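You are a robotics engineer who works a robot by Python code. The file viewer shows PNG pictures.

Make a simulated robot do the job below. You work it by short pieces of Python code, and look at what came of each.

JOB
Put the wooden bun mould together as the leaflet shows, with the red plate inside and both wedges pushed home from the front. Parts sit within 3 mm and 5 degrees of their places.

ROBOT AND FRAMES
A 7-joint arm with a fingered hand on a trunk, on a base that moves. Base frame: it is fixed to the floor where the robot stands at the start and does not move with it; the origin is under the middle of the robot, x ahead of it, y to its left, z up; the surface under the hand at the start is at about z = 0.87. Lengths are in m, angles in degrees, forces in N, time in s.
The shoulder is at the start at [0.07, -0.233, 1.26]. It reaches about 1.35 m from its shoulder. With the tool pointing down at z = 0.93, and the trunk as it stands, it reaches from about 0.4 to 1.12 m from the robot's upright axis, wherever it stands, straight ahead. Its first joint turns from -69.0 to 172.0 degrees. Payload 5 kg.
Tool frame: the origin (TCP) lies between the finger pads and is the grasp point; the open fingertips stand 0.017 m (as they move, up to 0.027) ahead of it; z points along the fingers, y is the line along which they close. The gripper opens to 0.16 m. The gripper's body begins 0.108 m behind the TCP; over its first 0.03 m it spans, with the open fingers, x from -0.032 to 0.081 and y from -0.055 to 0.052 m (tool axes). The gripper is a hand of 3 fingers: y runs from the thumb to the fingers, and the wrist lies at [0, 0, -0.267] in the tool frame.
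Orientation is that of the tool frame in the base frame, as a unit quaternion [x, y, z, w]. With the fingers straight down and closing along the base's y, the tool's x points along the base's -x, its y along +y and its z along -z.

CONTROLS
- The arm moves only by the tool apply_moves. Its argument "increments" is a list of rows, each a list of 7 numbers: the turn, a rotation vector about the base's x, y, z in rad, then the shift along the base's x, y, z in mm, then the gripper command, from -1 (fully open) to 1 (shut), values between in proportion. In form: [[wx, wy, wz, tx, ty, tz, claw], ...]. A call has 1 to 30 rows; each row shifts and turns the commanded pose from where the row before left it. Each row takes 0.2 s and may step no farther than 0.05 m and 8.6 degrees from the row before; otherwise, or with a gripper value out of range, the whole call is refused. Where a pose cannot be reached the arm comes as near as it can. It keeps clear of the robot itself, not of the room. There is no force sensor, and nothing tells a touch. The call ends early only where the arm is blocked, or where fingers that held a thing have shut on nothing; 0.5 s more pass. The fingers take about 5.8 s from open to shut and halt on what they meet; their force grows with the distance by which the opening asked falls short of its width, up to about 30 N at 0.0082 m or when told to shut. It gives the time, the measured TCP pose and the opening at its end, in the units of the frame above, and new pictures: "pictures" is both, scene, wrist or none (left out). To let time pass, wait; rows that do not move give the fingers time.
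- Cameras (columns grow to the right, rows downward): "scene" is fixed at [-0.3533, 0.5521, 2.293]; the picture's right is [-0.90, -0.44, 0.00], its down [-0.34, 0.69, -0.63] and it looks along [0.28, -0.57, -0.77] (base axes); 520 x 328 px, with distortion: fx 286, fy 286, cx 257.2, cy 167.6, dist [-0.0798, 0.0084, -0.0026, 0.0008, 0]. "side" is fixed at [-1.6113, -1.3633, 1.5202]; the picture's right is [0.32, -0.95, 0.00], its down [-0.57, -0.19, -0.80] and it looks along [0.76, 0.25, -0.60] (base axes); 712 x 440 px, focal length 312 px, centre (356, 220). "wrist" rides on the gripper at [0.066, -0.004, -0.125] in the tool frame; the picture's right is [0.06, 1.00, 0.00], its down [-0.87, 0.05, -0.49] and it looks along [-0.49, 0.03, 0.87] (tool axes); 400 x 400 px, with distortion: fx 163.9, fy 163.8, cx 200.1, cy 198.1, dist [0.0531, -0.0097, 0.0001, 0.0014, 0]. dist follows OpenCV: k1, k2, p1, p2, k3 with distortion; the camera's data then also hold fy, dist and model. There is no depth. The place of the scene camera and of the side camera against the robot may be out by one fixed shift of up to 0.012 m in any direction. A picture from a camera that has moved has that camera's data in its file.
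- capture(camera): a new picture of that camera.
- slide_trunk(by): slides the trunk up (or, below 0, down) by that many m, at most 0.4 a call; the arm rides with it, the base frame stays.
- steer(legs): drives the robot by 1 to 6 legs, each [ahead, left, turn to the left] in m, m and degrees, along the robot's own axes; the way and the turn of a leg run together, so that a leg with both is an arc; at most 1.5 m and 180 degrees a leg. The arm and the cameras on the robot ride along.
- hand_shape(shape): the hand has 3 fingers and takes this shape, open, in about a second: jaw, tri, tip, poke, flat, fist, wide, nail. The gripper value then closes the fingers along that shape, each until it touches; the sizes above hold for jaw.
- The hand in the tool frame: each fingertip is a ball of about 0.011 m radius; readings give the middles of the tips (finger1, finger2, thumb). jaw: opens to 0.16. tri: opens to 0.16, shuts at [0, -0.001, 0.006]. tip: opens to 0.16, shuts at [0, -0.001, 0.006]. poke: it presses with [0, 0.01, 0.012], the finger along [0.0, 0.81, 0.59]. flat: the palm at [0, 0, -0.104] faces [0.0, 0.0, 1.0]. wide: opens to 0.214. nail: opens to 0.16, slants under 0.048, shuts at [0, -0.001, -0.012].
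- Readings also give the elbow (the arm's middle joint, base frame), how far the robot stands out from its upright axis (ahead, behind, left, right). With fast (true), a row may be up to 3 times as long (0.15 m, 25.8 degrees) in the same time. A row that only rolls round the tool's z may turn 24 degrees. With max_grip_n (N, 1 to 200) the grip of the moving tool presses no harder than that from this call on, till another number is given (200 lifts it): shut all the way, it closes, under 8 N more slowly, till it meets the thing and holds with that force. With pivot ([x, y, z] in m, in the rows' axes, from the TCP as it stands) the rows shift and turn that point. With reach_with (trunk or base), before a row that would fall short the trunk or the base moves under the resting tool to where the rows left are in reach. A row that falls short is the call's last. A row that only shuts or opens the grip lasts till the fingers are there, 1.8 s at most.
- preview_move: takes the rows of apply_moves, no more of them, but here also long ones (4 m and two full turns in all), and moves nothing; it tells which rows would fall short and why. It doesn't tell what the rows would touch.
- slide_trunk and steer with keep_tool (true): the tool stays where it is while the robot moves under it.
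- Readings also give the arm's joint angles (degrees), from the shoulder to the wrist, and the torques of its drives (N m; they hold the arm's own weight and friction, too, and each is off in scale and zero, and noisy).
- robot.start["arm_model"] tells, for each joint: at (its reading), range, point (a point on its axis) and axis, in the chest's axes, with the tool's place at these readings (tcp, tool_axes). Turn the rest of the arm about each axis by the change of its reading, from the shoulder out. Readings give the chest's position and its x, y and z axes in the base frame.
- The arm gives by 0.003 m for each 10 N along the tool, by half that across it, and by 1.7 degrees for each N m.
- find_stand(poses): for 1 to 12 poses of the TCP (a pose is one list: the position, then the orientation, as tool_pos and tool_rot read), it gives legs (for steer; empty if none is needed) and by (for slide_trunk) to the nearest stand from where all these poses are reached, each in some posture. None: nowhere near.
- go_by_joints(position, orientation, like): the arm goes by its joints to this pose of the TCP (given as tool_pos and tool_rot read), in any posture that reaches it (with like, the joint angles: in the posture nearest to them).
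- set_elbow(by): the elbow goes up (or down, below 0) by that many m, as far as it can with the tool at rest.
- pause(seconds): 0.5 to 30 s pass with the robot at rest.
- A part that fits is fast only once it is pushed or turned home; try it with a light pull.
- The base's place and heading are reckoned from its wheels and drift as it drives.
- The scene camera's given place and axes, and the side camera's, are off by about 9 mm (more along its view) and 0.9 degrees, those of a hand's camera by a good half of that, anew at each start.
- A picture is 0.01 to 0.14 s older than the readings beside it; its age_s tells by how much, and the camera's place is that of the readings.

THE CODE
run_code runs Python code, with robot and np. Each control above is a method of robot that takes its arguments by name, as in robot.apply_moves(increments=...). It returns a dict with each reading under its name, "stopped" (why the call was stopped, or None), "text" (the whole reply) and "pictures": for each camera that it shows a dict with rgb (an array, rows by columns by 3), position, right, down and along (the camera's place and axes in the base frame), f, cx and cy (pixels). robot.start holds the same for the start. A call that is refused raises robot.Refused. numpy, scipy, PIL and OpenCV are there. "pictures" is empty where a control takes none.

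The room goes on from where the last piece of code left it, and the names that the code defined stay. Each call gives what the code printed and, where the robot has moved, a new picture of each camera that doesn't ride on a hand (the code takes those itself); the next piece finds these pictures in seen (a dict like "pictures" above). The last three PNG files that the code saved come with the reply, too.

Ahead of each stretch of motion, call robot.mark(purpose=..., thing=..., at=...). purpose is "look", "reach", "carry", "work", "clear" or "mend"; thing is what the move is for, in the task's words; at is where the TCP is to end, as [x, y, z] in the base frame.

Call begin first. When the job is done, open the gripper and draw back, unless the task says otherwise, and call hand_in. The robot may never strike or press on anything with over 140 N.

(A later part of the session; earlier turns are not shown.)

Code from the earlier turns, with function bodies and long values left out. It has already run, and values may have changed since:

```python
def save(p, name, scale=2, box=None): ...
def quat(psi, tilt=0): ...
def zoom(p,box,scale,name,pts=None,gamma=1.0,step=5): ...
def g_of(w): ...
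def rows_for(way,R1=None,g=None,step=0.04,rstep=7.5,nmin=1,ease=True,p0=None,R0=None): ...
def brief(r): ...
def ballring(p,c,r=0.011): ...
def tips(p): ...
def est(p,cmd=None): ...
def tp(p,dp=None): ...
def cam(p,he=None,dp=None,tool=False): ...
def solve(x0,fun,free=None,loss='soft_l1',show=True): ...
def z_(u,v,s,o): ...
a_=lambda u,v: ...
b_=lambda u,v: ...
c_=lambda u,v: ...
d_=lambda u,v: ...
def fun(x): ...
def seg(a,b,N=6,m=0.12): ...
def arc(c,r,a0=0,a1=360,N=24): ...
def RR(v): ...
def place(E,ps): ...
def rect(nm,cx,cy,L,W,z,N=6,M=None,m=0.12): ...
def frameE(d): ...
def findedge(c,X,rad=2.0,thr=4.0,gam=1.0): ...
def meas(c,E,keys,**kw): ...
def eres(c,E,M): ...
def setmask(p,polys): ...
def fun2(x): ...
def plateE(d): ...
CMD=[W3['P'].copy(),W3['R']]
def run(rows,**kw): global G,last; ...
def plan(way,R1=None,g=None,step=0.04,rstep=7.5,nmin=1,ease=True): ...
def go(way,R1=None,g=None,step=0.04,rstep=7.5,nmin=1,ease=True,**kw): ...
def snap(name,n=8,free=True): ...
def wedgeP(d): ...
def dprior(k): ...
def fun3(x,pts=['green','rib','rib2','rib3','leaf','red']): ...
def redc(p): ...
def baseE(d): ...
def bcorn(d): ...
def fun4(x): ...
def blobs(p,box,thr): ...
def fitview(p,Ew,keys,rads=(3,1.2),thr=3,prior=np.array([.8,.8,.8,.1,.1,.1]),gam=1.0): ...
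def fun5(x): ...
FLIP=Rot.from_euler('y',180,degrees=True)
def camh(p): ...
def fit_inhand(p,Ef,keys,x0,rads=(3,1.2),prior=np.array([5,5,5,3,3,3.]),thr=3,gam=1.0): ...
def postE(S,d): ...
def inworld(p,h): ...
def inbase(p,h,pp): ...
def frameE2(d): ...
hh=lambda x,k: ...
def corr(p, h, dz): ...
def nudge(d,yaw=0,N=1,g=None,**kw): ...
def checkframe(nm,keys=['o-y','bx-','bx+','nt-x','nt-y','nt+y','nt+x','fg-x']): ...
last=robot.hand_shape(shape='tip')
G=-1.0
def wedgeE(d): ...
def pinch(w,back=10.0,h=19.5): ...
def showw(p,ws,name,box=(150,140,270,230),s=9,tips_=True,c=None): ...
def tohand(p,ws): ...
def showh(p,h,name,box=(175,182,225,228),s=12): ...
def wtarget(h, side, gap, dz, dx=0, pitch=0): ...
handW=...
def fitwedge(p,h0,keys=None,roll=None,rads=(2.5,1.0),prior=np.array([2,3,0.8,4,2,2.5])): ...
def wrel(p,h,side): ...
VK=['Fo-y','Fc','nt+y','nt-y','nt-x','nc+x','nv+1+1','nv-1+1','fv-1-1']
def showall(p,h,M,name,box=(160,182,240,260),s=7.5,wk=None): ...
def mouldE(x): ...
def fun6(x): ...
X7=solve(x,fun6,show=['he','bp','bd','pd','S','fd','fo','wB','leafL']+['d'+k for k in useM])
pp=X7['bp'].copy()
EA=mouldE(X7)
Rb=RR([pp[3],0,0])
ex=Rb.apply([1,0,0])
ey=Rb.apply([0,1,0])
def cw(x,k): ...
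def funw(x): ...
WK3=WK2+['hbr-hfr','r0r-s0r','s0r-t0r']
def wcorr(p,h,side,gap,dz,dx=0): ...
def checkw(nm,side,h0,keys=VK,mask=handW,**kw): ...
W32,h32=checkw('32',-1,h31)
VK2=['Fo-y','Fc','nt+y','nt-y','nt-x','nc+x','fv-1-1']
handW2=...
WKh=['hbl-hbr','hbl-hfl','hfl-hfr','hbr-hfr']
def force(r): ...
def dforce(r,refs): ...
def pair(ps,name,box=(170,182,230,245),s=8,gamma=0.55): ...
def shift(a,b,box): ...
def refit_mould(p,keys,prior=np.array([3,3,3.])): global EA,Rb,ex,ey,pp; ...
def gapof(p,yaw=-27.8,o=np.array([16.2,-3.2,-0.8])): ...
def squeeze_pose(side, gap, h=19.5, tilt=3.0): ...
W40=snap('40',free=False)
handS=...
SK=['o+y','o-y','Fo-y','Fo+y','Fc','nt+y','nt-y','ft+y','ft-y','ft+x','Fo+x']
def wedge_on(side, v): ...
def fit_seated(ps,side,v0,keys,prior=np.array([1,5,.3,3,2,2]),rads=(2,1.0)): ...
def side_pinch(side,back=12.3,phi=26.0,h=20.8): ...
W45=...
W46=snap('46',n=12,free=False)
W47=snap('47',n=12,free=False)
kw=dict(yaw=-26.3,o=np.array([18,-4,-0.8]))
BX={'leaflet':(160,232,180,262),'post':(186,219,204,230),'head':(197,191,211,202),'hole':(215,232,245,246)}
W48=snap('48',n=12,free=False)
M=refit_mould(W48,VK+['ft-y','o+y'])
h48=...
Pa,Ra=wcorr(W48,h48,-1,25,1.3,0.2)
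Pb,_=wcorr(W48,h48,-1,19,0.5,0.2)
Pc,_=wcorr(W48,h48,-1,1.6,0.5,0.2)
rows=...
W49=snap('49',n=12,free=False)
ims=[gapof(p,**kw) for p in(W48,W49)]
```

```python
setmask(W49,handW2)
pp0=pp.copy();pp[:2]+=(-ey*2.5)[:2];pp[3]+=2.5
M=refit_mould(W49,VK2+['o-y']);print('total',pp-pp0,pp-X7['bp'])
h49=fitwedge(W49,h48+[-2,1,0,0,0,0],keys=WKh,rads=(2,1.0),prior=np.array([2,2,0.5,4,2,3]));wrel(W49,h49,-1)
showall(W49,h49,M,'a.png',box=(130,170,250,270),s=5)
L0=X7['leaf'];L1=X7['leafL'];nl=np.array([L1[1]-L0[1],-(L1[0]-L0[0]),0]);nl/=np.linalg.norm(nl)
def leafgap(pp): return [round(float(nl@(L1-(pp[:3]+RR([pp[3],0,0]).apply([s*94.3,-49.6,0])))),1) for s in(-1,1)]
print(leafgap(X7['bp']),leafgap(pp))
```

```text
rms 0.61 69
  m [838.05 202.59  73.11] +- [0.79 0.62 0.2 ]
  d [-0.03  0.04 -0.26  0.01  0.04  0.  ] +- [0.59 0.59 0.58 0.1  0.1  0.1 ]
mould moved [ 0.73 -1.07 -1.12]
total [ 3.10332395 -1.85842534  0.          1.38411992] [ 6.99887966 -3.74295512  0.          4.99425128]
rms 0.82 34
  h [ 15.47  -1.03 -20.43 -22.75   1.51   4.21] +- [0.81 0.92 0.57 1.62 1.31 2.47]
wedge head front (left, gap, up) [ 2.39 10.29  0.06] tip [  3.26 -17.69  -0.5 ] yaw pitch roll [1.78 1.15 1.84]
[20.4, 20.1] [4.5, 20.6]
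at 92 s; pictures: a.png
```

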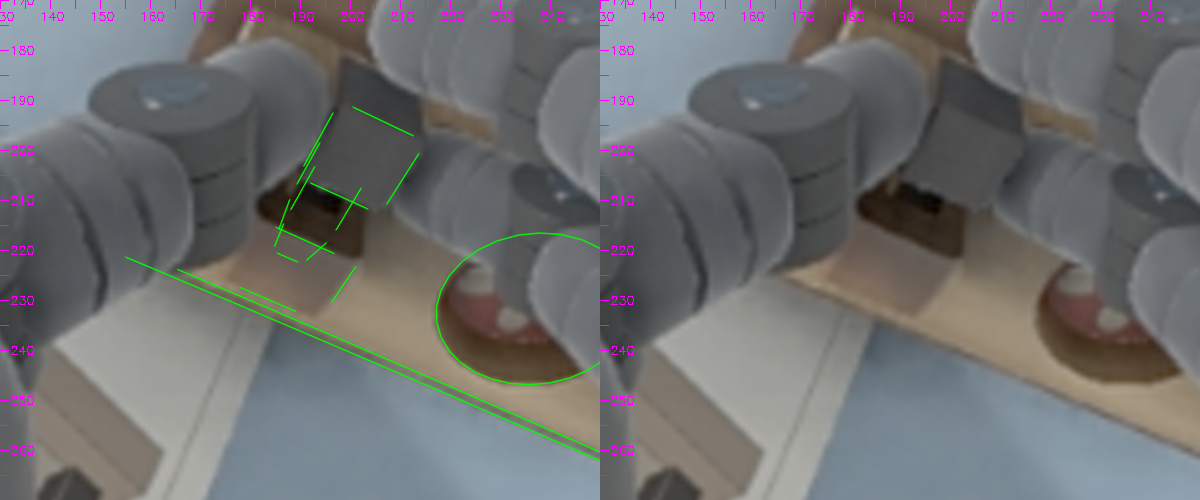

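```python
Pn,Rn,wq=squeeze_pose(-1,7);print(Pn,wq)
robot.mark(purpose='work',thing='first wedge',at=list(Pn))
run([[0,0,0,*Rb.apply([0,1.0,0]),G],[0,0,0,0,0,0,g_of(0.021)]])
rows=[[0,0,0,0,0,dz,G] for dz in(4,8,10)];P1=CMD[0]+[0,0,0.022]
rows+=rows_for([Pn+[0,0,0.026]],Rn,g_of(0.049),p0=P1,R0=CMD[1],rstep=8.3)
print(robot.preview_move(increments=[[float(v) for v in r_] for r_ in rows])['text'])
if last['width']>0.017 and last['fingertips'][0][1]>0.016:
    run(rows)
    W50=snap('50',n=12,free=False);setmask(W50,handS);M=refit_mould(W50,SK)
    v50=fit_seated([W50],-1,[0,10,0,0,0,0],[['hfl-hfr','hbl-hfl','hbl-hbr','gbr-gfr','hbr-hfr']]);print(leafgap(pp))
    zoom(cam(W50),(140,130,270,290),7,'b.png',gamma=0.6,pts=[v for k,v in EA.items() if k[:2] in('o+','o-','Fo','Fc','nt','ft')])
    zoom(cam(W50),(170,155,235,200),16,'a.png',gamma=0.6)
```

```text
[0.81006715 0.1483521  0.9377497 ] 0.03559999999999999
stopped None t 92.8 pos [0.7877 0.1523 0.937 ] psi 7.67 zaxis [-0.0053 -0.0404 -0.9992] w 0.0193
  q [109.5, 12.2, -114.8, 92.4, -71.2, 17.6, 71.0] tq [55.29, 4.53, 18.65, -1.79, -0.05, 0.03, -0.47] tips [[0.0149, 0.0196, 0.0074], [-0.0148, 0.0211, 0.0073], [0.0001, -0.0234, 0.0051]] trunk [-0.65, 0.29] elbow [0.599, -0.1982, 1.4307]
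  cmd [0.788  0.1518 0.9357] meas-cmd [-0.26  0.49  1.31  0.22 -0.15  0.27]
every row is in reach
fingertips at the last pose, as now bent (base frame): [[0.787, 0.141, 0.956], [0.795, 0.17, 0.956], [0.833, 0.143, 0.96]]
stopped None t 95.6 pos [0.8104 0.1482 0.965 ] psi 73.17 zaxis [ 0.0439 -0.0122 -0.999 ] w 0.0478
  q [116.8, 10.8, -123.1, 93.3, -61.4, 21.7, 7.9] tq [53.56, 5.01, 16.78, -5.18, -0.08, -0.06, -0.48] tips [[0.015, 0.0345, 0.0063], [-0.0154, 0.0342, 0.0064], [-0.0001, -0.0363, 0.0051]] trunk [-0.65, 0.29] elbow [0.577, -0.1889, 1.4929]
  cmd [0.8101 0.1484 0.9637] meas-cmd [ 0.33 -0.15  1.25  0.17  0.35  0.06]
  snap 50 mean reading - cmd [0.83 0.21 1.37]
rms 0.77 128
  m [838.89 201.8   73.2 ] +- [0.62 0.66 0.13]
  d [-0.03  0.03 -0.8   0.06 -0.02  0.  ] +- [0.59 0.59 0.39 0.11 0.09 0.1 ]
mould moved [ 0.83 -0.79  0.09]
rms 0.91 40
  v [ 1.14 11.65  0.18 -0.18  2.49  1.51] +- [0.31 1.01 0.37 1.42 3.04 0.78]
[3.3, 19.7]
at 96 s; pictures: scene, side, b.png, a.png
```

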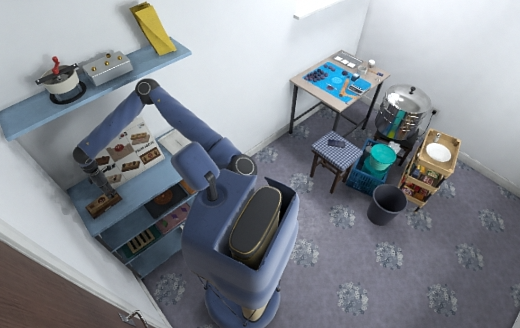

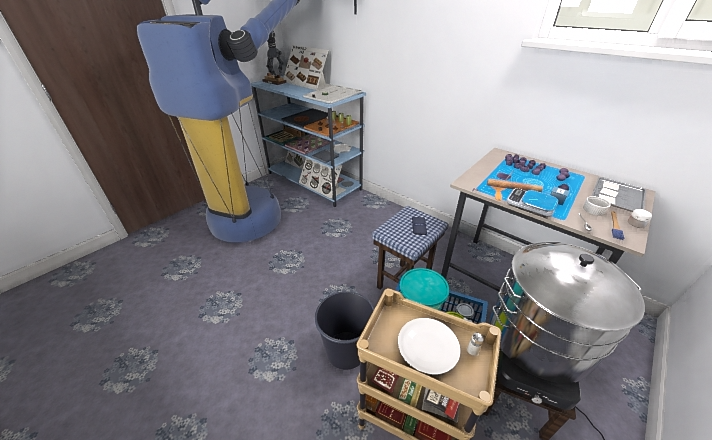

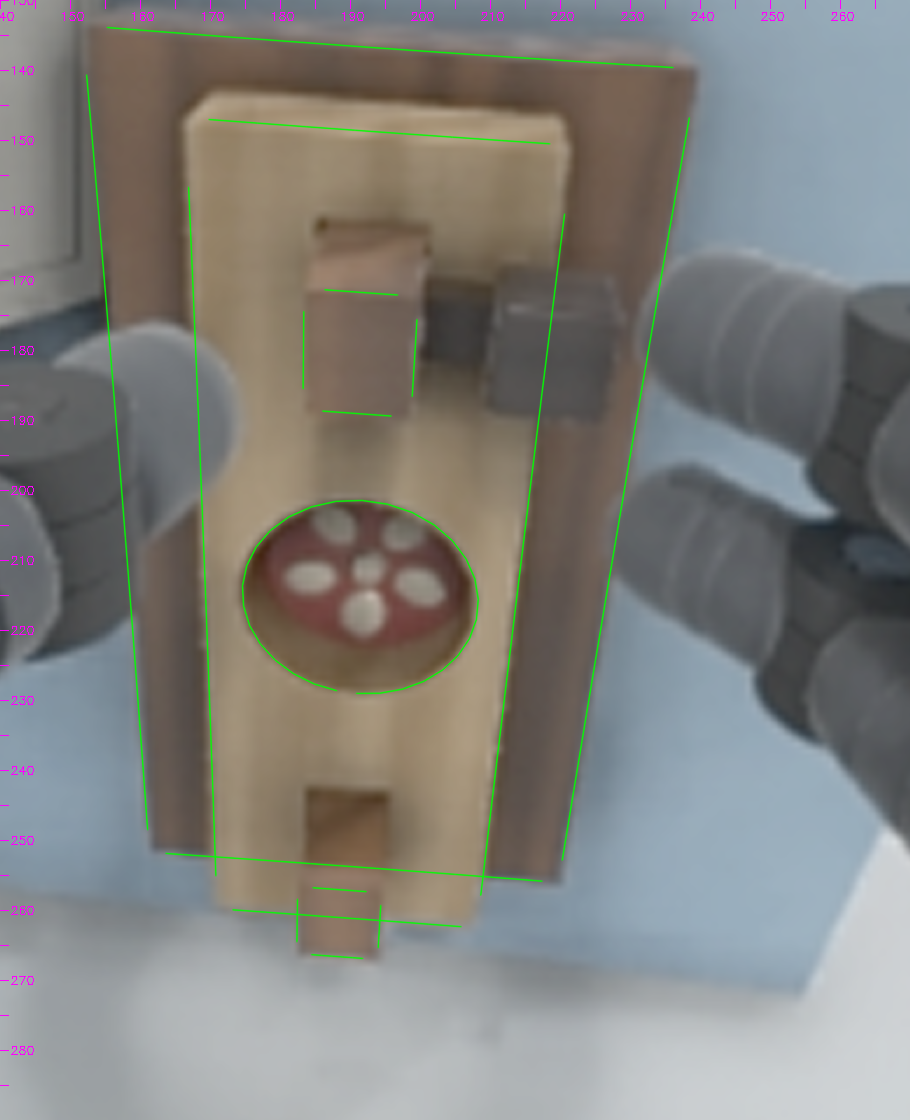

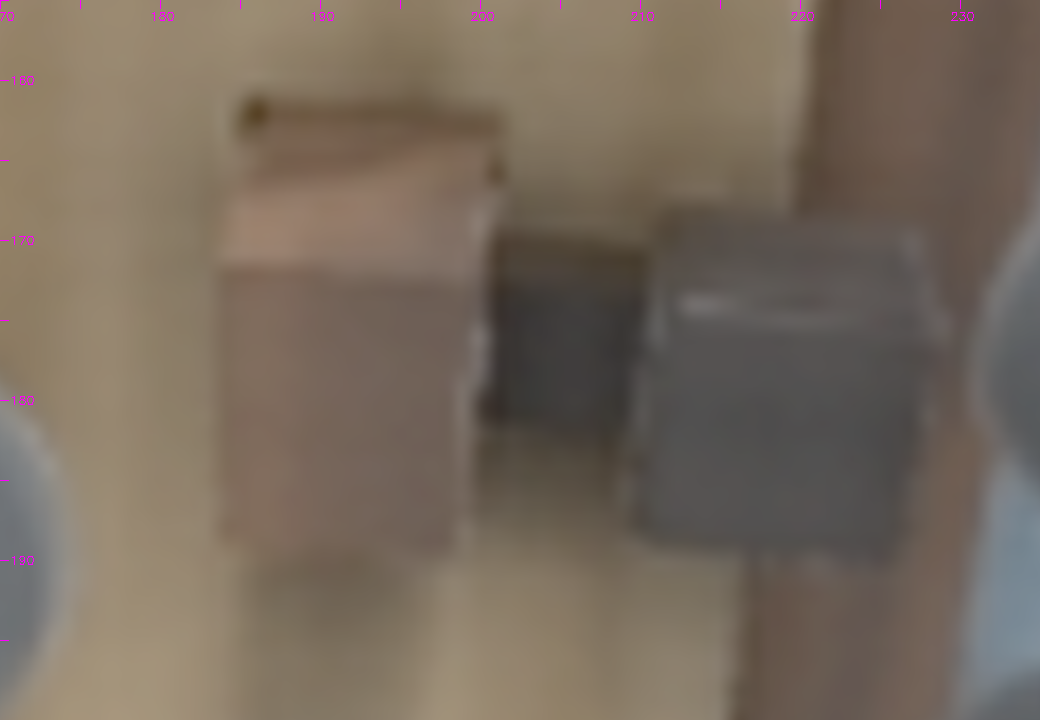

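```python
Pn,Rn,wq=squeeze_pose(-1,11.5,h=19.0);print(wq)
P,R=tp(W50);Pc=CMD[0]+Pn-P+ex*0.0006;Rc_=Rn*R.inv()*CMD[1];print((Pc-CMD[0])*1000)
go([Pc+[0,0,0.018],Pc],Rc_,g_of(0.05),step=0.008)
W51=snap('51',n=8,free=False)
print('force',dforce(last,[W50['r']]))
if abs(dforce(last,[W50['r']])[2])<6:
    rows=[[0,0,np.radians(-0.4 if w_<0.04 else 0),0,0,0,g_of(w_)] for w_ in(0.045,0.040,0.037,0.034,0.031,0.028,0.024)]+[[0,0,0,0,0,0,g_of(0.018)]]*2
    run(rows,max_grip_n=20)
    W52=snap('52',n=12,free=False)
    save(np.vstack([zoom(p,(150,165,260,215),10,None,gamma=0.6) for p in(W51,W52)]),'a.png',1)
    print('force',dforce(last,[W50['r'],W51['r']]))
```

```text
0.0401
[ -1.85834568   0.15074353 -27.18556921]
stopped None t 97.0 pos [0.8082 0.1491 0.9368] psi 73.08 zaxis [ 0.0563 -0.0155 -0.9983] w 0.0478
  q [114.9, 10.6, -123.4, 93.7, -60.6, 19.0, 8.7] tq [56.31, 4.39, 16.52, -4.82, -0.04, -0.18, -0.37] tips [[0.015, 0.0345, 0.0063], [-0.0154, 0.0342, 0.0064], [-0.0001, -0.0363, 0.0051]] trunk [-0.65, 0.29] elbow [0.582, -0.1857, 1.477]
  cmd [0.8082 0.1485 0.9366] meas-cmd [-0.01  0.6   0.24  0.19 -0.07 -0.11]
  snap 51 mean reading - cmd [0.73 1.23 0.38]
force [ 0.  -0.1  2.2]
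stopped None t 104.0 pos [0.8078 0.1488 0.9372] psi 71.51 zaxis [ 0.0501 -0.0182 -0.9986] w 0.0391
  q [114.7, 10.6, -123.2, 93.5, -61.0, 19.3, 9.9] tq [52.07, 2.53, 16.82, -3.6, -0.07, 0.4, -0.06] tips [[0.0148, 0.0284, 0.005], [-0.0152, 0.0289, 0.0049], [0.0003, -0.0296, 0.0034]] trunk [-0.65, 0.29] elbow [0.5847, -0.186, 1.4698]
  cmd [0.8082 0.1485 0.9366] meas-cmd [-0.41  0.3   0.64  0.13  0.25  0.33]
  snap 52 mean reading - cmd [0.42 0.07 0.48]
force [-0.   2.1 -2.5]
at 104 s; pictures: scene, side, a.png
```

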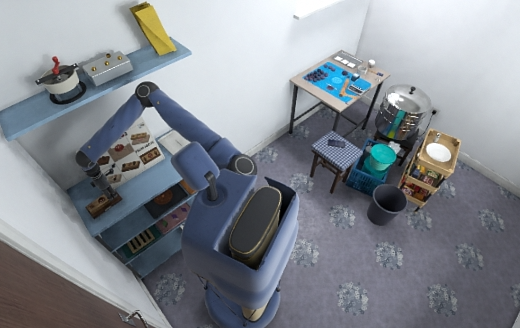

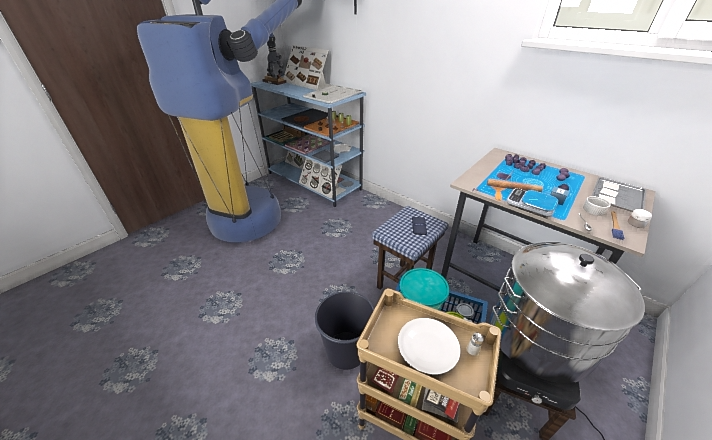

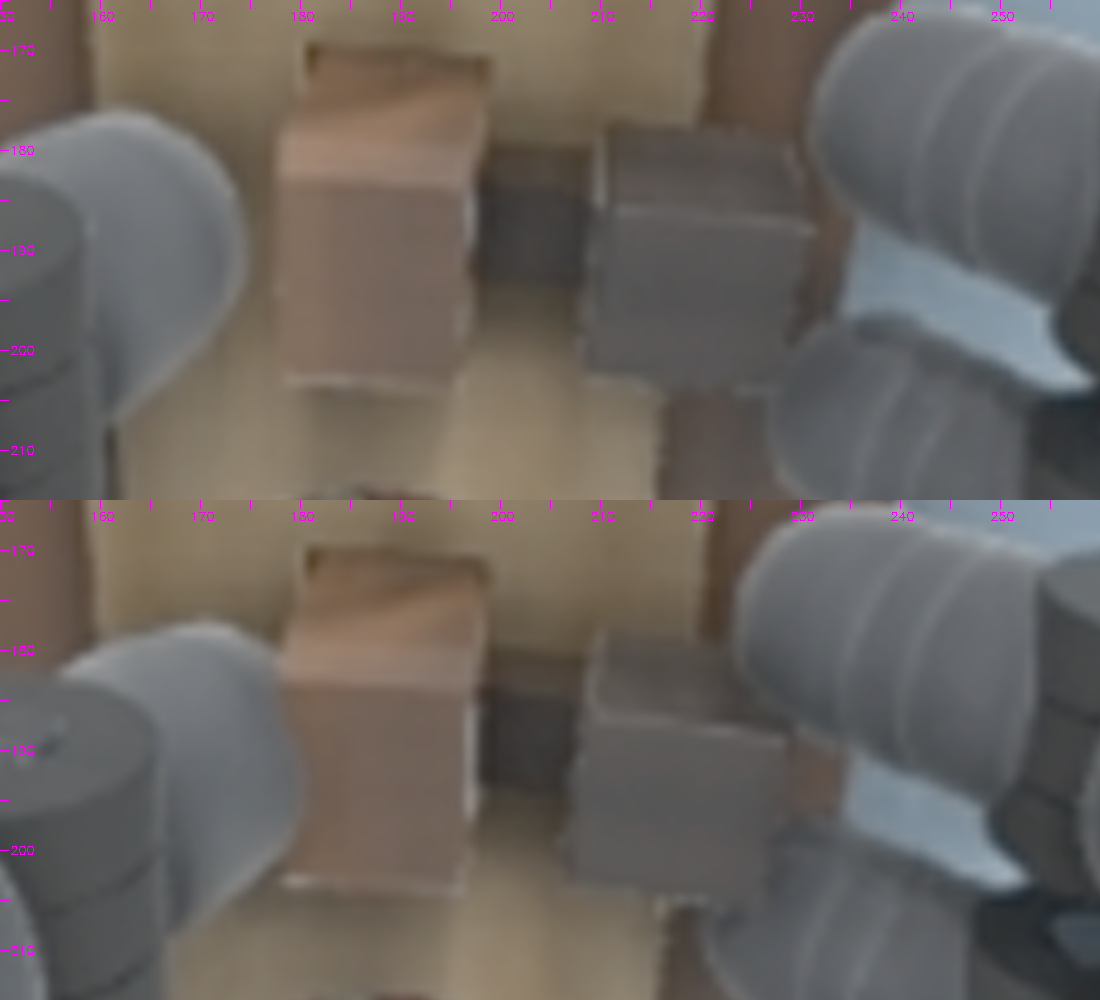

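```python
robot.mark(purpose='mend',thing='bun mould',at=list(CMD[0]+Rb.apply([0.0005,0.013,0])))
run([[0,0,np.radians(-3.3*f),*(Rb.apply([0.6,13.5,0])*f),G] for f in(.15,.25,.25,.22,.13)])
run([[0,0,0,0,0,0,g_of(0.05)]])
W53=snap('53',n=12,free=False);setmask(W53,handS)
pp[:2]=X7['bp'][:2]+[0.8,-0.8];pp[3]=68.3
M=refit_mould(W53,SK);print(leafgap(pp),pp-X7['bp'])
v53=fit_seated([W53],-1,[0.5,10.5,0,-1,0,0],[['hfl-hfr','hbl-hfl','hbl-hbr','gbr-gfr','hbr-hfr','hfr-gfr']])
zoom(cam(W53),(140,130,270,290),7,'b.png',gamma=0.6,pts=[v for k,v in EA.items() if k[:2] in('o+','o-','Fo','Fc','nt','ft')])
save(np.vstack([zoom(p,(150,165,260,215),10,None,gamma=0.6) for p in(W51,W53)]),'a.png',1)
```

```text
stopped None t 105.4 pos [0.7952 0.1534 0.9369] psi 67.89 zaxis [ 0.0511 -0.0186 -0.9985] w 0.0388
  q [114.5, 11.0, -122.0, 95.1, -61.7, 18.2, 14.7] tq [52.53, -0.39, 20.14, -2.69, 0.82, 0.57, -0.27] tips [[0.0148, 0.0284, 0.005], [-0.0152, 0.0289, 0.0049], [0.0003, -0.0296, 0.0034]] trunk [-0.65, 0.29] elbow [0.5844, -0.1894, 1.4721]
  cmd [0.7955 0.153  0.9366] meas-cmd [-0.26  0.42  0.34  0.29  0.11  0.01]
stopped None t 106.5 pos [0.7958 0.1547 0.9368] psi 68.05 zaxis [ 0.0534 -0.0219 -0.9983] w 0.0498
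  q [114.5, 10.7, -122.0, 95.2, -61.9, 18.0, 14.9] tq [54.55, 3.29, 17.78, -4.67, -0.1, -0.03, -0.48] tips [[0.0144, 0.034, 0.006], [-0.0153, 0.0343, 0.0065], [-0.0002, -0.0358, 0.0039]] trunk [-0.65, 0.29] elbow [0.5883, -0.1859, 1.4719]
  cmd [0.7955 0.153  0.9366] meas-cmd [ 0.34  1.72  0.24  0.1  -0.02  0.16]
  snap 53 mean reading - cmd [ 0.71  2.24 -0.02]
rms 0.85 125
  m [831.48 203.95  67.36] +- [0.61 0.65 0.13]
  d [ 0.01  0.06  0.09 -0.03 -0.06  0.  ] +- [0.59 0.6  0.29 0.09 0.11 0.1 ]
mould moved [-0.38 -1.59 -0.94]
[20.4, 17.6] [ 0.42470565 -2.38705678  0.         -0.76228589]
rms 1.11 36
  v [ 0.92 12.51  0.13 -2.32  5.1  -2.11] +- [0.51 0.44 0.33 1.39 1.35 1.32]
at 107 s; pictures: scene, side, b.png, a.png
```

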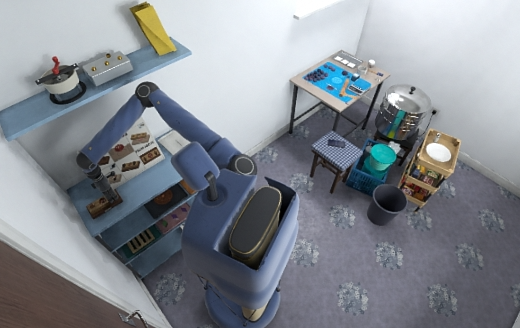

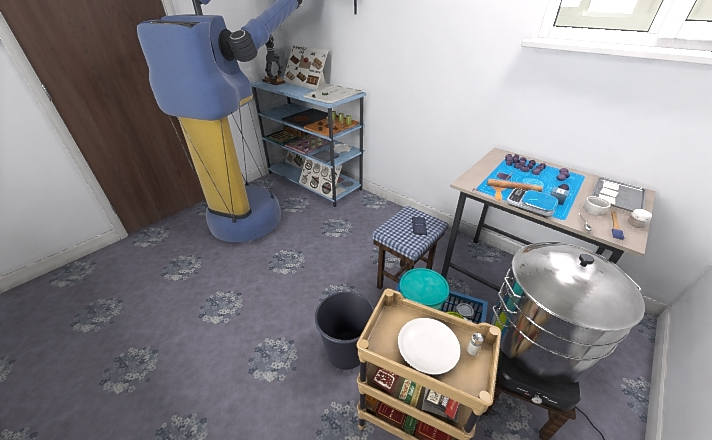

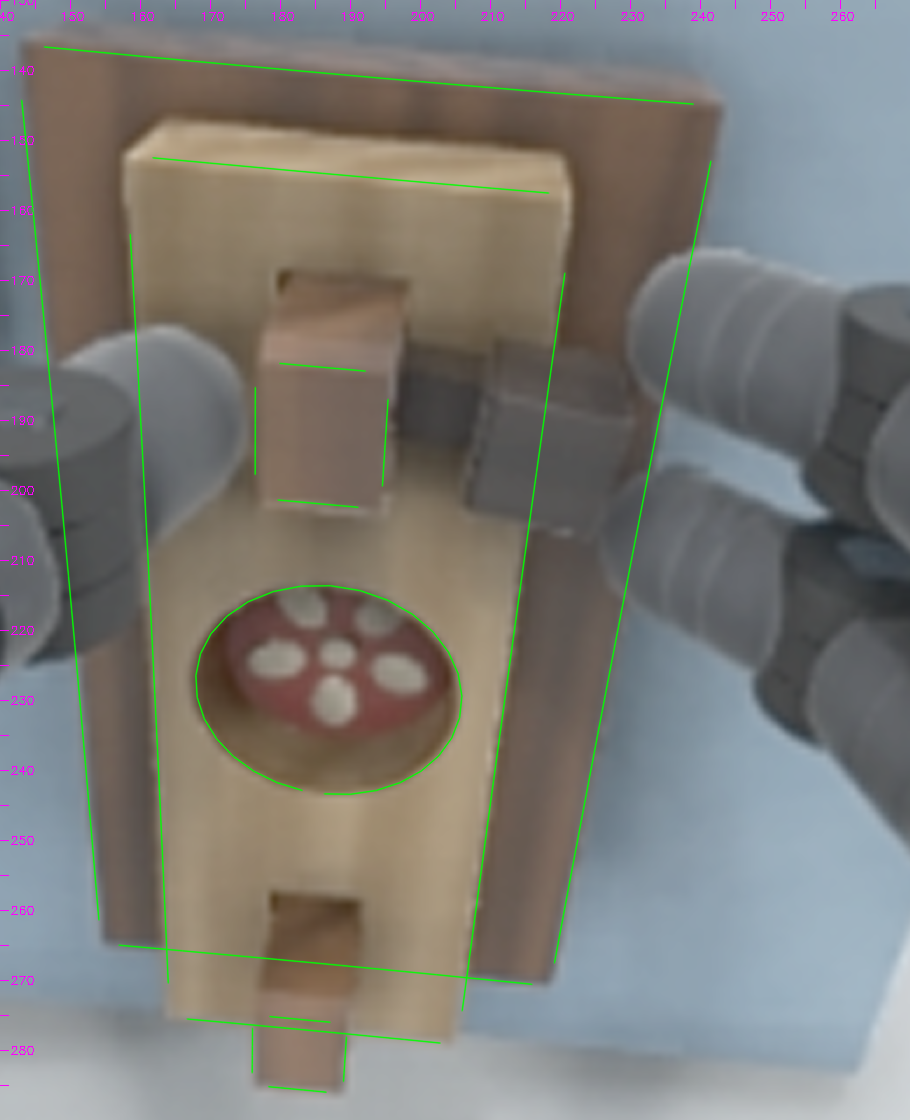

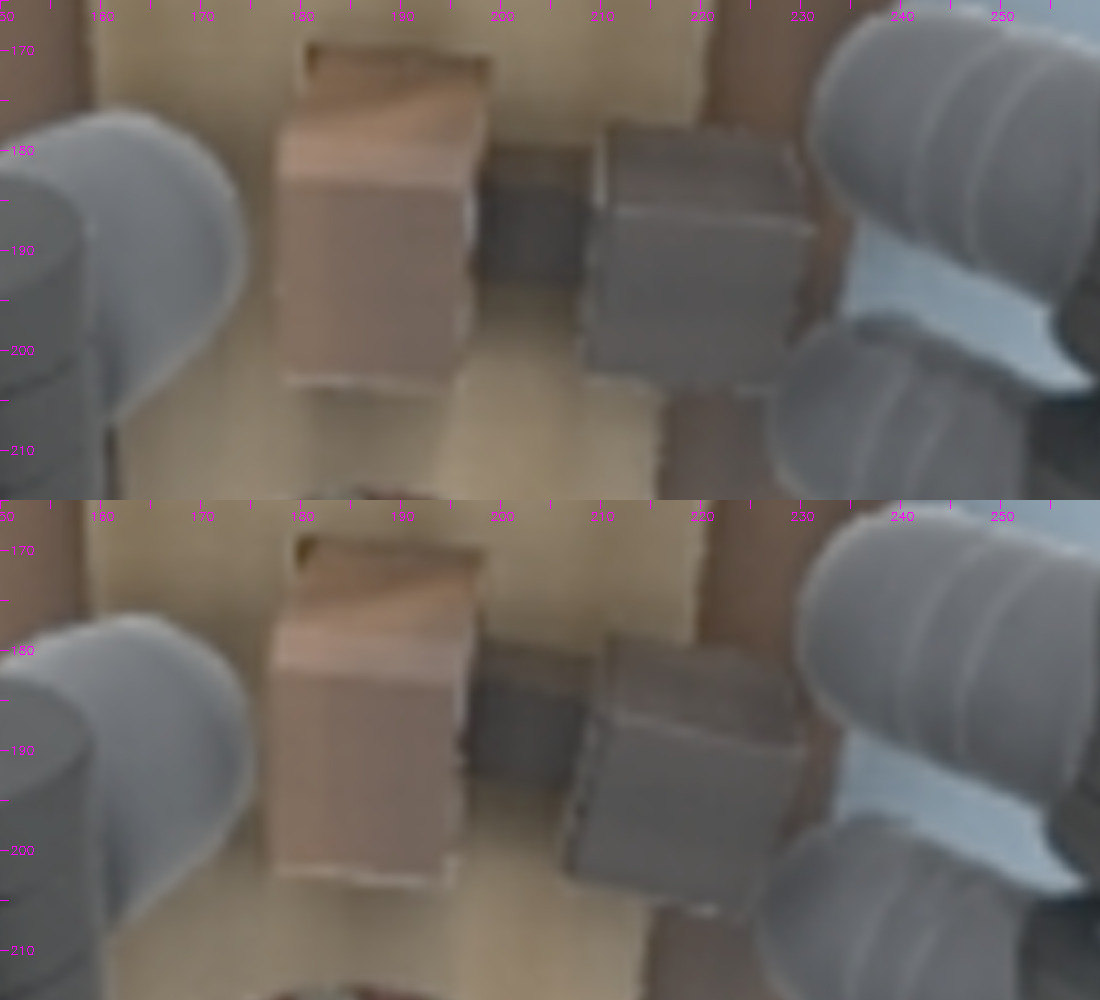

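```python
def side_pinch(side,v,back=12.3,phi=26.5,h=20.8):
    w=wedge_on(side,v);psi=pp[3]-90+phi
    mid=w[:3]+RR([w[3],0,0]).apply([-back,0,0])
    return (mid-RR([psi,0,0]).apply([7.8,0.3,0])+[0,0,h])/1000,quat(psi)
Pn,Rn=side_pinch(-1,[1.2,11.3,0,-2,0,0]);print(Pn)
Pc=Pn-np.array([0.0008,0.0002,0])
robot.mark(purpose='mend',thing='first wedge',at=list(Pn))
rows=[[0,0,0,0,0,dz,G] for dz in(5,9,9)];P1=CMD[0]+[0,0,0.023]
rows+=rows_for([Pc+[0,0,0.025]],Rn,g_of(0.022),p0=P1,R0=CMD[1],rstep=8.3,ease=False)
rows+=[[0,0,0,0,0,-dz,g_of(0.022)] for dz in(5,8,7,5)]
run(rows)
W54=snap('54',n=12,free=False)
handO=[[(100,178),(165,178),(182,175),(192,186),(191,198),(177,210),(175,222),(160,228),(100,250)],[(212,172),(222,161),(330,161),(330,330),(262,330),(259,250),(242,236),(234,226),(212,214),(210,203),(216,194)]]
setmask(W54,handO);OK_=['Fo-y','Fc','nt+y','nt-y','nt-x','nc+x','o-y']
M=refit_mould(W54,OK_)
WKo=['hbl-hbr','hfl-hfr','hbr-hfr','gbl-gbr','hbl-gbl','hbr-gbr','hbl-hfl']
v54=fit_seated([W54],-1,[1.2,11,0,-3,0,0],[WKo],prior=np.array([1.5,3,.3,3,.7,.7]))
h54=tohand(W54,wedge_on(-1,v54));print(h54)
showall(W54,h54,M,'a.png',box=(165,170,245,250),wk=WKo)
```

```text
[0.77207292 0.16138861 0.93561617]
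stopped None t 109.9 pos [0.7715 0.1619 0.9343] psi 3.90 zaxis [-0.0001  0.002  -1.    ] w 0.0216
  q [108.7, 13.7, -112.9, 95.2, -70.2, 16.2, 76.7] tq [55.85, 3.04, 19.04, -2.7, -0.14, 0.15, -0.42] tips [[0.015, 0.0209, 0.0052], [-0.0153, 0.0213, 0.0054], [-0.0001, -0.0238, 0.0047]] trunk [-0.65, 0.29] elbow [0.6006, -0.2097, 1.4244]
  cmd [0.7713 0.1612 0.9356] meas-cmd [ 0.23  0.71 -1.32  0.11  0.    0.04]
  snap 54 mean reading - cmd [ 0.75  0.8  -1.63]
rms 0.88 83
  m [829.58 203.1   66.98] +- [0.75 0.62 0.22]
  d [0.06 0.03 0.1  0.02 0.1  0.  ] +- [0.6  0.59 0.48 0.1  0.14 0.1 ]
mould moved [-1.9  -0.85 -0.37]
rms 0.87 52
  v [ 1.73 11.86  0.21 -5.47  2.53  0.32] +- [0.32 0.31 0.38 0.77 0.7  0.66]
[ 16.08856898  -5.96429328 -19.01498285 -32.42047738   2.3867253    0.31174581]
at 110 s; pictures: scene, side, a.png
```

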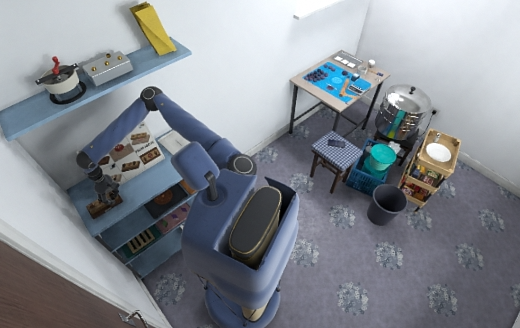

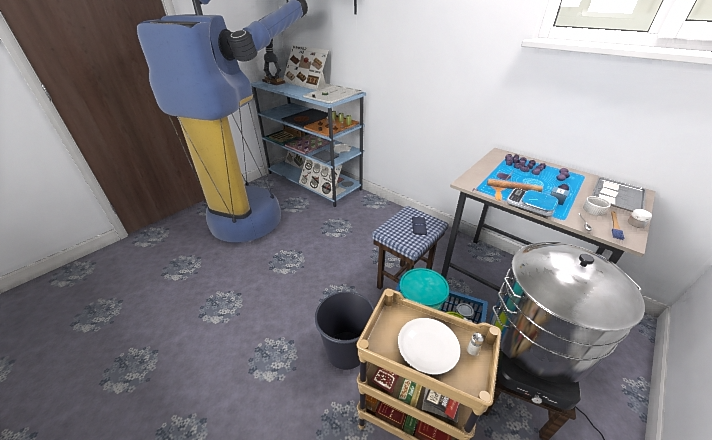

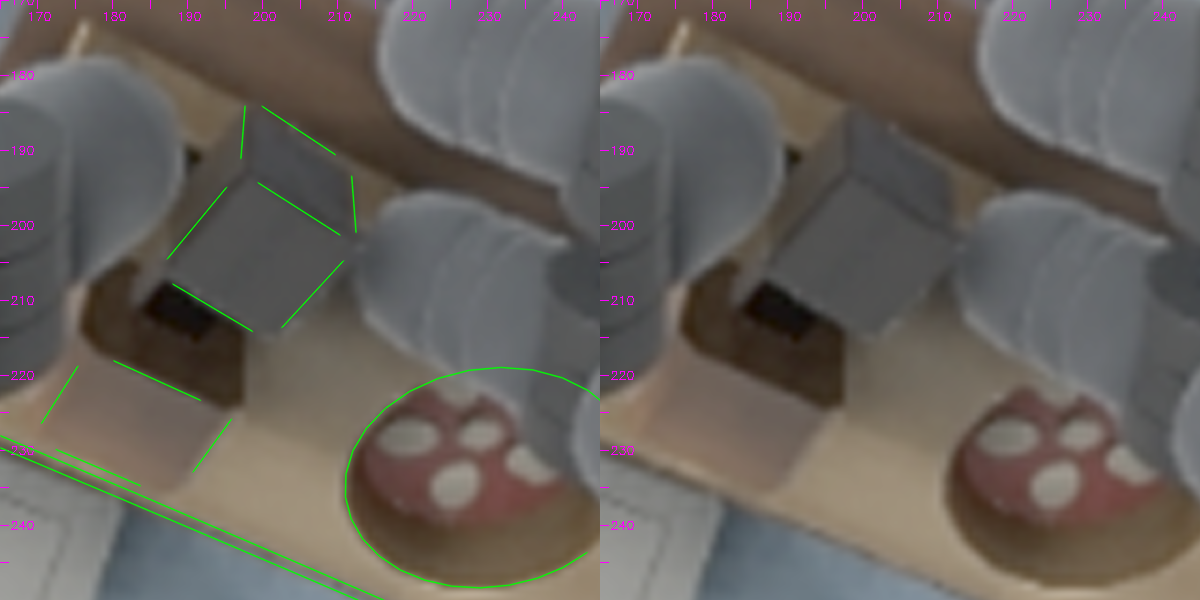

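```python
Rh=CMD[1]*FLIP.inv()
run([[0,0,0,*Rh.apply([-2.0,-2.6,0.6]),g_of(0.017)],[0,0,0,0,0,0,g_of(0.004)]],max_grip_n=15)
W55=snap('55',n=12,free=False);setmask(W55,handW2)
M=fitview(W55,EA,OK_,rads=(2,1.0),thr=1.5,prior=np.array([1,1,.7,.12,.12,.3]))
h55=fitwedge(W55,np.array([17.5,-3.5,-19.6,-28,0,-2]),keys=WKh+['hbl-gbl'],rads=(2,1.0),prior=np.array([2,2,0.4,4,1,3]));wrel(W55,h55,-1)
showall(W55,h55,M,'b.png',wk=WKh)
run([[*(-ex*np.radians(1.7)),*Rb.apply([0,1.0,0.7]),G]])
W56=snap('56',n=12,free=False);setmask(W56,handW2)
M=fitview(W56,EA,OK_,rads=(2,1.0),thr=1.5,prior=np.array([1,1,.7,.12,.12,.3]))
h56=fitwedge(W56,h55,keys=WKh+['hbl-gbl'],rads=(2,1.0),prior=np.array([2,2,0.4,4,1,3]));wrel(W56,h56,-1)
showall(W56,h56,M,'a.png',wk=WKh)
for p in(W55,W56):print('force',dforce(p['r'],[W54['r'],W48['r']]))
```

```text
stopped None t 111.4 pos [0.7709 0.1605 0.9368] psi 4.01 zaxis [-0.0001  0.004  -1.    ] w 0.0112
  q [108.8, 14.1, -112.9, 95.7, -70.2, 16.0, 76.8] tq [54.8, 3.41, 20.41, -2.09, 0.34, 0.19, -0.11] tips [[0.0153, 0.0063, 0.0018], [-0.0148, 0.0177, 0.0061], [-0.0002, -0.014, 0.0029]] trunk [-0.65, 0.29] elbow [0.5973, -0.2157, 1.4229]
  cmd [0.7695 0.1585 0.9362] meas-cmd [1.45 2.04 0.58 0.23 0.01 0.16]
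  snap 55 mean reading - cmd [1.9  1.21 0.45]
rms 1.01 73
  d [-1.31 -0.62 -1.39 -0.16 -0.06 -0.04] +- [0.75 0.21 0.86 0.2  0.12 0.17]
rms 0.79 41
  h [ 17.12  -4.94 -19.69 -30.85   1.36  -5.42] +- [0.61 0.39 0.4  1.25 1.   1.4 ]
wedge head front (left, gap, up) [-0.42 12.05  0.79] tip [ -2.32 -15.88   0.16] yaw pitch roll [-3.88  1.28 -5.43]
stopped None t 112.2 pos [0.7701 0.1595 0.9366] psi 4.14 zaxis [ 0.0245 -0.0131 -0.9996] w 0.0105
  q [109.1, 13.8, -113.0, 96.7, -70.3, 14.5, 77.9] tq [55.91, 2.91, 20.54, -1.86, 0.05, 0.4, -0.26] tips [[0.0153, 0.0063, 0.0018], [-0.0146, 0.0167, 0.0067], [-0.0002, -0.0153, 0.0041]] trunk [-0.65, 0.29] elbow [0.5993, -0.2134, 1.4286]
  cmd [0.7685 0.1589 0.9369] meas-cmd [ 1.57  0.65 -0.32 -0.09  0.16  0.27]
  snap 56 mean reading - cmd [ 1.54  0.83 -0.55]
rms 0.97 75
  d [-1.28 -0.26 -0.68 -0.06 -0.07  0.18] +- [0.62 0.22 0.68 0.13 0.13 0.18]
rms 0.85 41
  h [ 15.91  -5.52 -19.82 -31.88   3.35  -7.24] +- [0.61 0.36 0.42 1.3  1.05 1.33]
wedge head front (left, gap, up) [-1.6  13.61  1.55] tip [ -3.88 -14.28   0.75] yaw pitch roll [-4.67  1.63 -7.22]
force [ 0.8  0.5 -0.4]
force [-0.2  1.2  1.3]
at 112 s; pictures: scene, side, b.png, a.png
```

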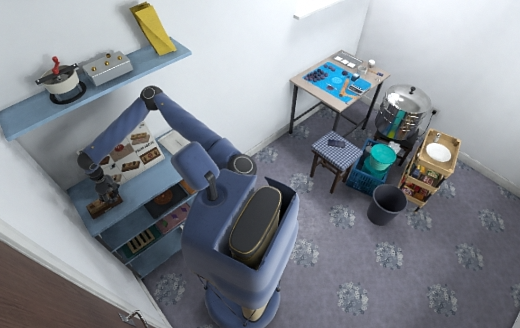

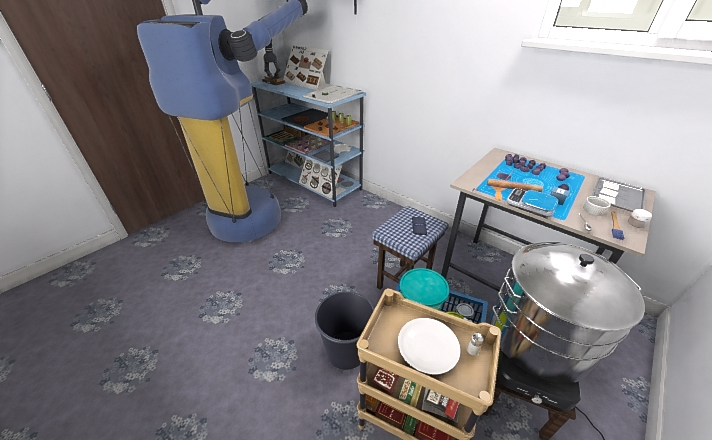

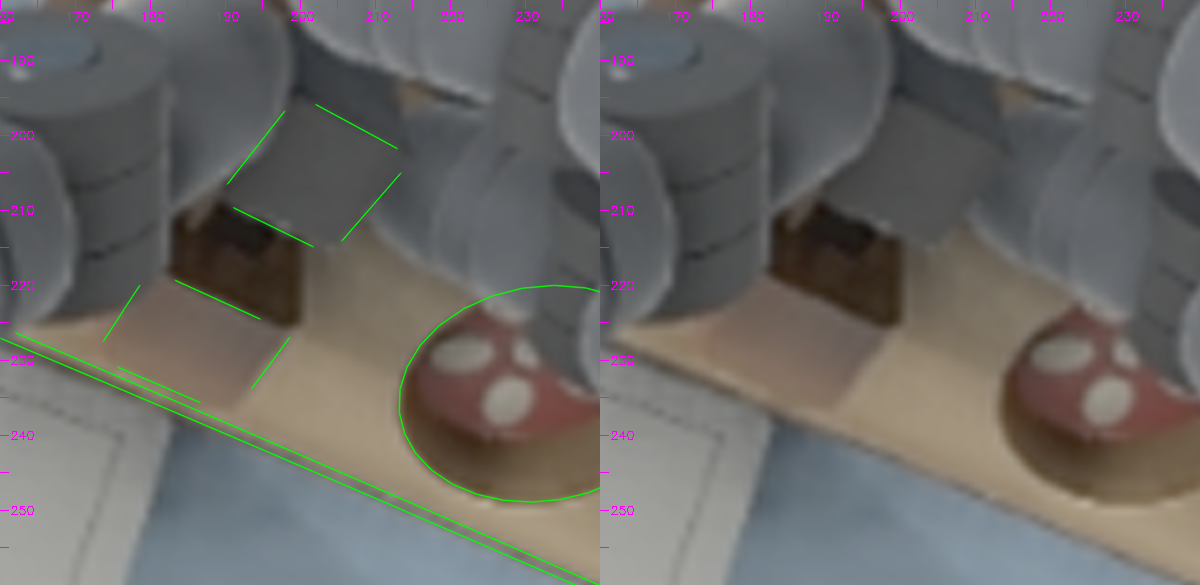

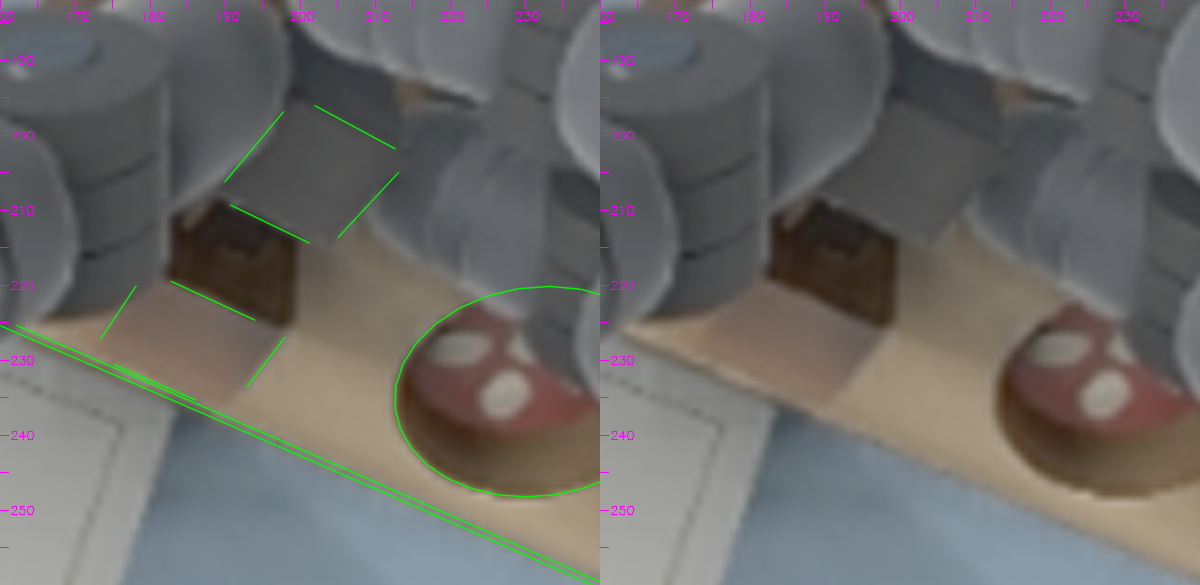

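```python
run([[0,0,0,*Rb.apply(d),G] for d in([0.2,2,0],[0.3,4,0],[0.2,4,0.2],[0,4,0.2],[0,2.5,0])])
W57=snap('57',n=16,free=False);setmask(W57,handW)
M=refit_mould(W57,VK+['ft-y','o+y'])
h57=fitwedge(W57,np.array([17.3,-5.0,-19.6,-30.5,0.5,-4]),keys=WK3+['hbl-gbl'],rads=(2,1.0),prior=np.array([2,2,0.5,4,2,3]));wrel(W57,h57,-1)
showall(W57,h57,M,'a.png')
pair([W32,W57],'b.png',s=12,box=(172,183,222,233))
```

```text
stopped None t 113.5 pos [0.7543 0.1672 0.9374] psi 4.02 zaxis [ 0.0285 -0.013  -0.9995] w 0.01
  q [109.4, 13.6, -112.6, 98.6, -70.2, 14.1, 79.9] tq [53.4, 3.49, 18.73, -1.91, 0.14, 0.08, -0.27] tips [[0.0152, 0.0052, 0.0024], [-0.0146, 0.0167, 0.0067], [0.0, -0.0135, 0.0029]] trunk [-0.65, 0.29] elbow [0.5989, -0.2125, 1.433]
  cmd [0.7536 0.1659 0.9373] meas-cmd [ 0.68  1.25  0.08 -0.09 -0.07  0.16]
  snap 57 mean reading - cmd [0.57 1.01 0.6 ]
rms 0.72 87
  m [829.49 204.09  66.63] +- [0.67 0.61 0.19]
  d [ 0.   -0.04 -0.42 -0.02  0.22 -0.  ] +- [0.59 0.59 0.46 0.1  0.2  0.1 ]
mould moved [-0.08  0.99 -0.36]
rms 1.04 83
  h [ 17.03  -4.6  -19.96 -27.65   2.66  -6.05] +- [0.47 0.2  0.59 0.53 0.43 0.93]
wedge head front (left, gap, up) [-0.29 28.61  3.18] tip [-0.43  0.61  2.64] yaw pitch roll [-0.29  1.1  -6.26]
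at 114 s; pictures: scene, side, a.png, b.png
```

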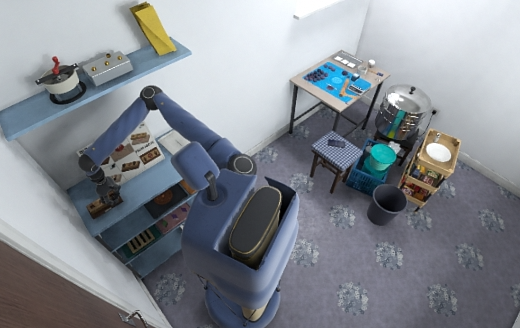

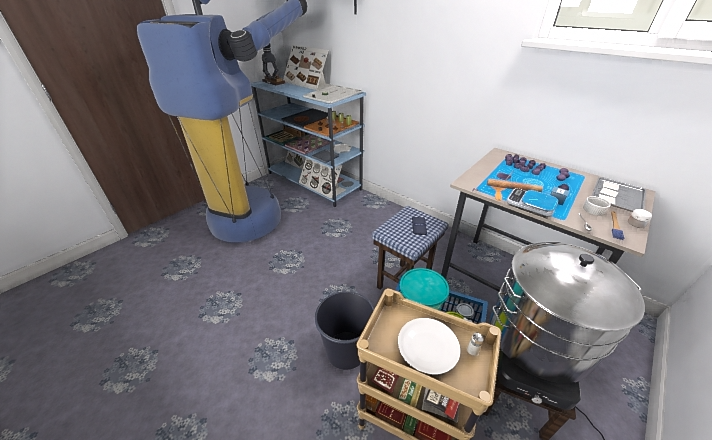

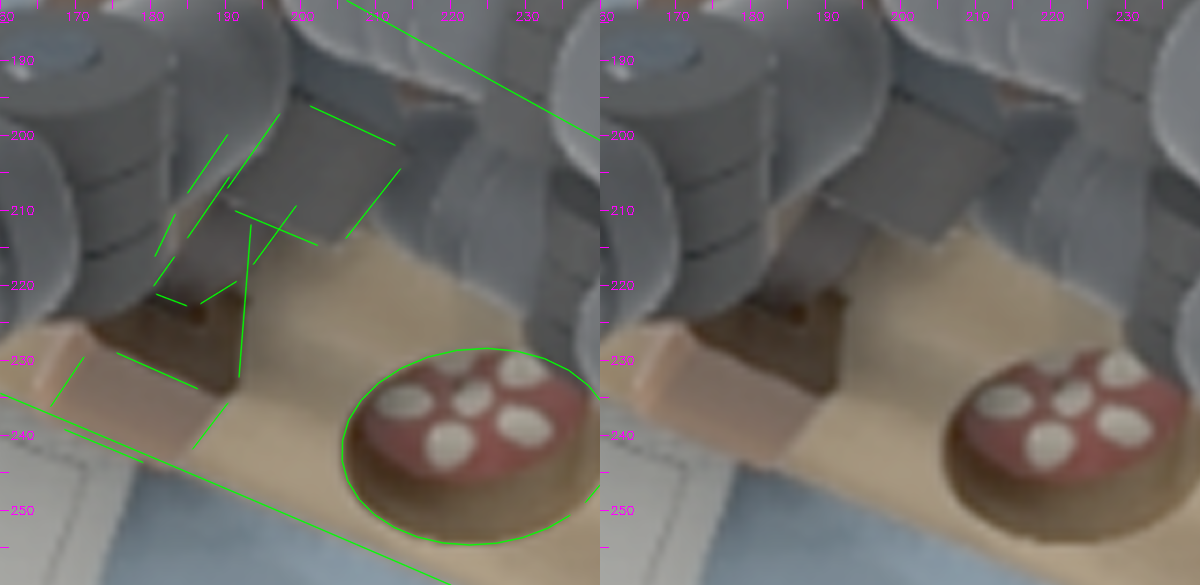

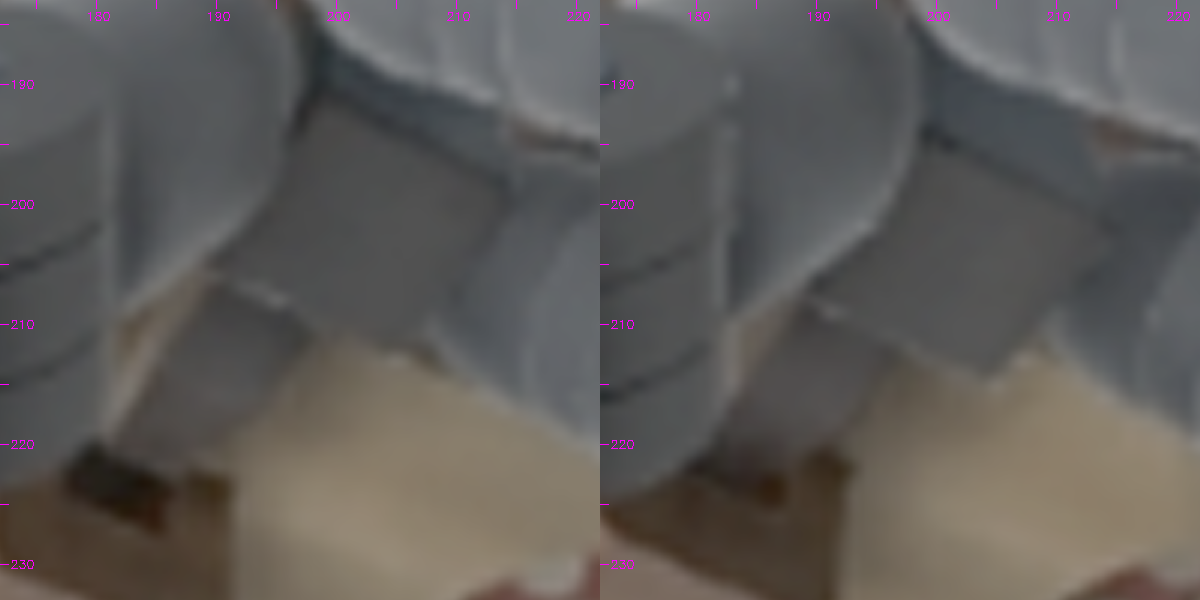

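```python
run([[*(-ey*np.radians(1.0)),*Rb.apply([0,d,0]),G] for d in(1.5,2.5,1.5)])
W58=snap('58',n=16,free=False);setmask(W58,handW)
M=refit_mould(W58,VK+['ft-y','o+y'],prior=np.array([.6,.6,.2]))
h58=fitwedge(W58,np.array([17.3,-4.6,-19.8,-28,1,-4]),keys=WK3+['hbl-gbl'],rads=(2,1.0),prior=np.array([2,2,0.5,4,3,3]));wrel(W58,h58,-1)
showall(W58,h58,M,'a.png')
pair([W32,W58],'b.png',s=12,box=(172,183,222,233))
```

```text
stopped None t 114.4 pos [0.7499 0.1693 0.9373] psi 3.85 zaxis [ 0.0467  0.0376 -0.9982] w 0.01
  q [108.9, 15.7, -111.6, 101.0, -68.3, 12.1, 81.0] tq [53.86, 2.57, 20.61, -2.56, 0.09, 0.17, -0.26] tips [[0.0152, 0.0052, 0.0024], [-0.0146, 0.0167, 0.0067], [0.0, -0.0135, 0.0029]] trunk [-0.65, 0.29] elbow [0.5972, -0.2315, 1.4274]
  cmd [0.7486 0.1681 0.9373] meas-cmd [ 1.33  1.17 -0.02  0.06  0.07  0.09]
  snap 58 mean reading - cmd [0.5 0.6 0.2]
rms 0.65 93
  m [829.6  203.97  66.54] +- [0.47 0.44 0.14]
  d [-0.1   0.11 -0.48 -0.02  0.13  0.03] +- [0.47 0.44 0.4  0.09 0.15 0.1 ]
mould moved [ 0.1  -0.11 -0.09]
rms 1.18 85
  h [ 17.29  -5.   -20.17 -27.18   0.79  -6.85] +- [0.48 0.22 0.6  0.52 0.45 1.08]
wedge head front (left, gap, up) [ 0.23 33.82  2.72] tip [0.35 5.82 3.06] yaw pitch roll [ 0.26 -0.69 -3.96]
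at 114 s; pictures: scene, side, a.png, b.png
```

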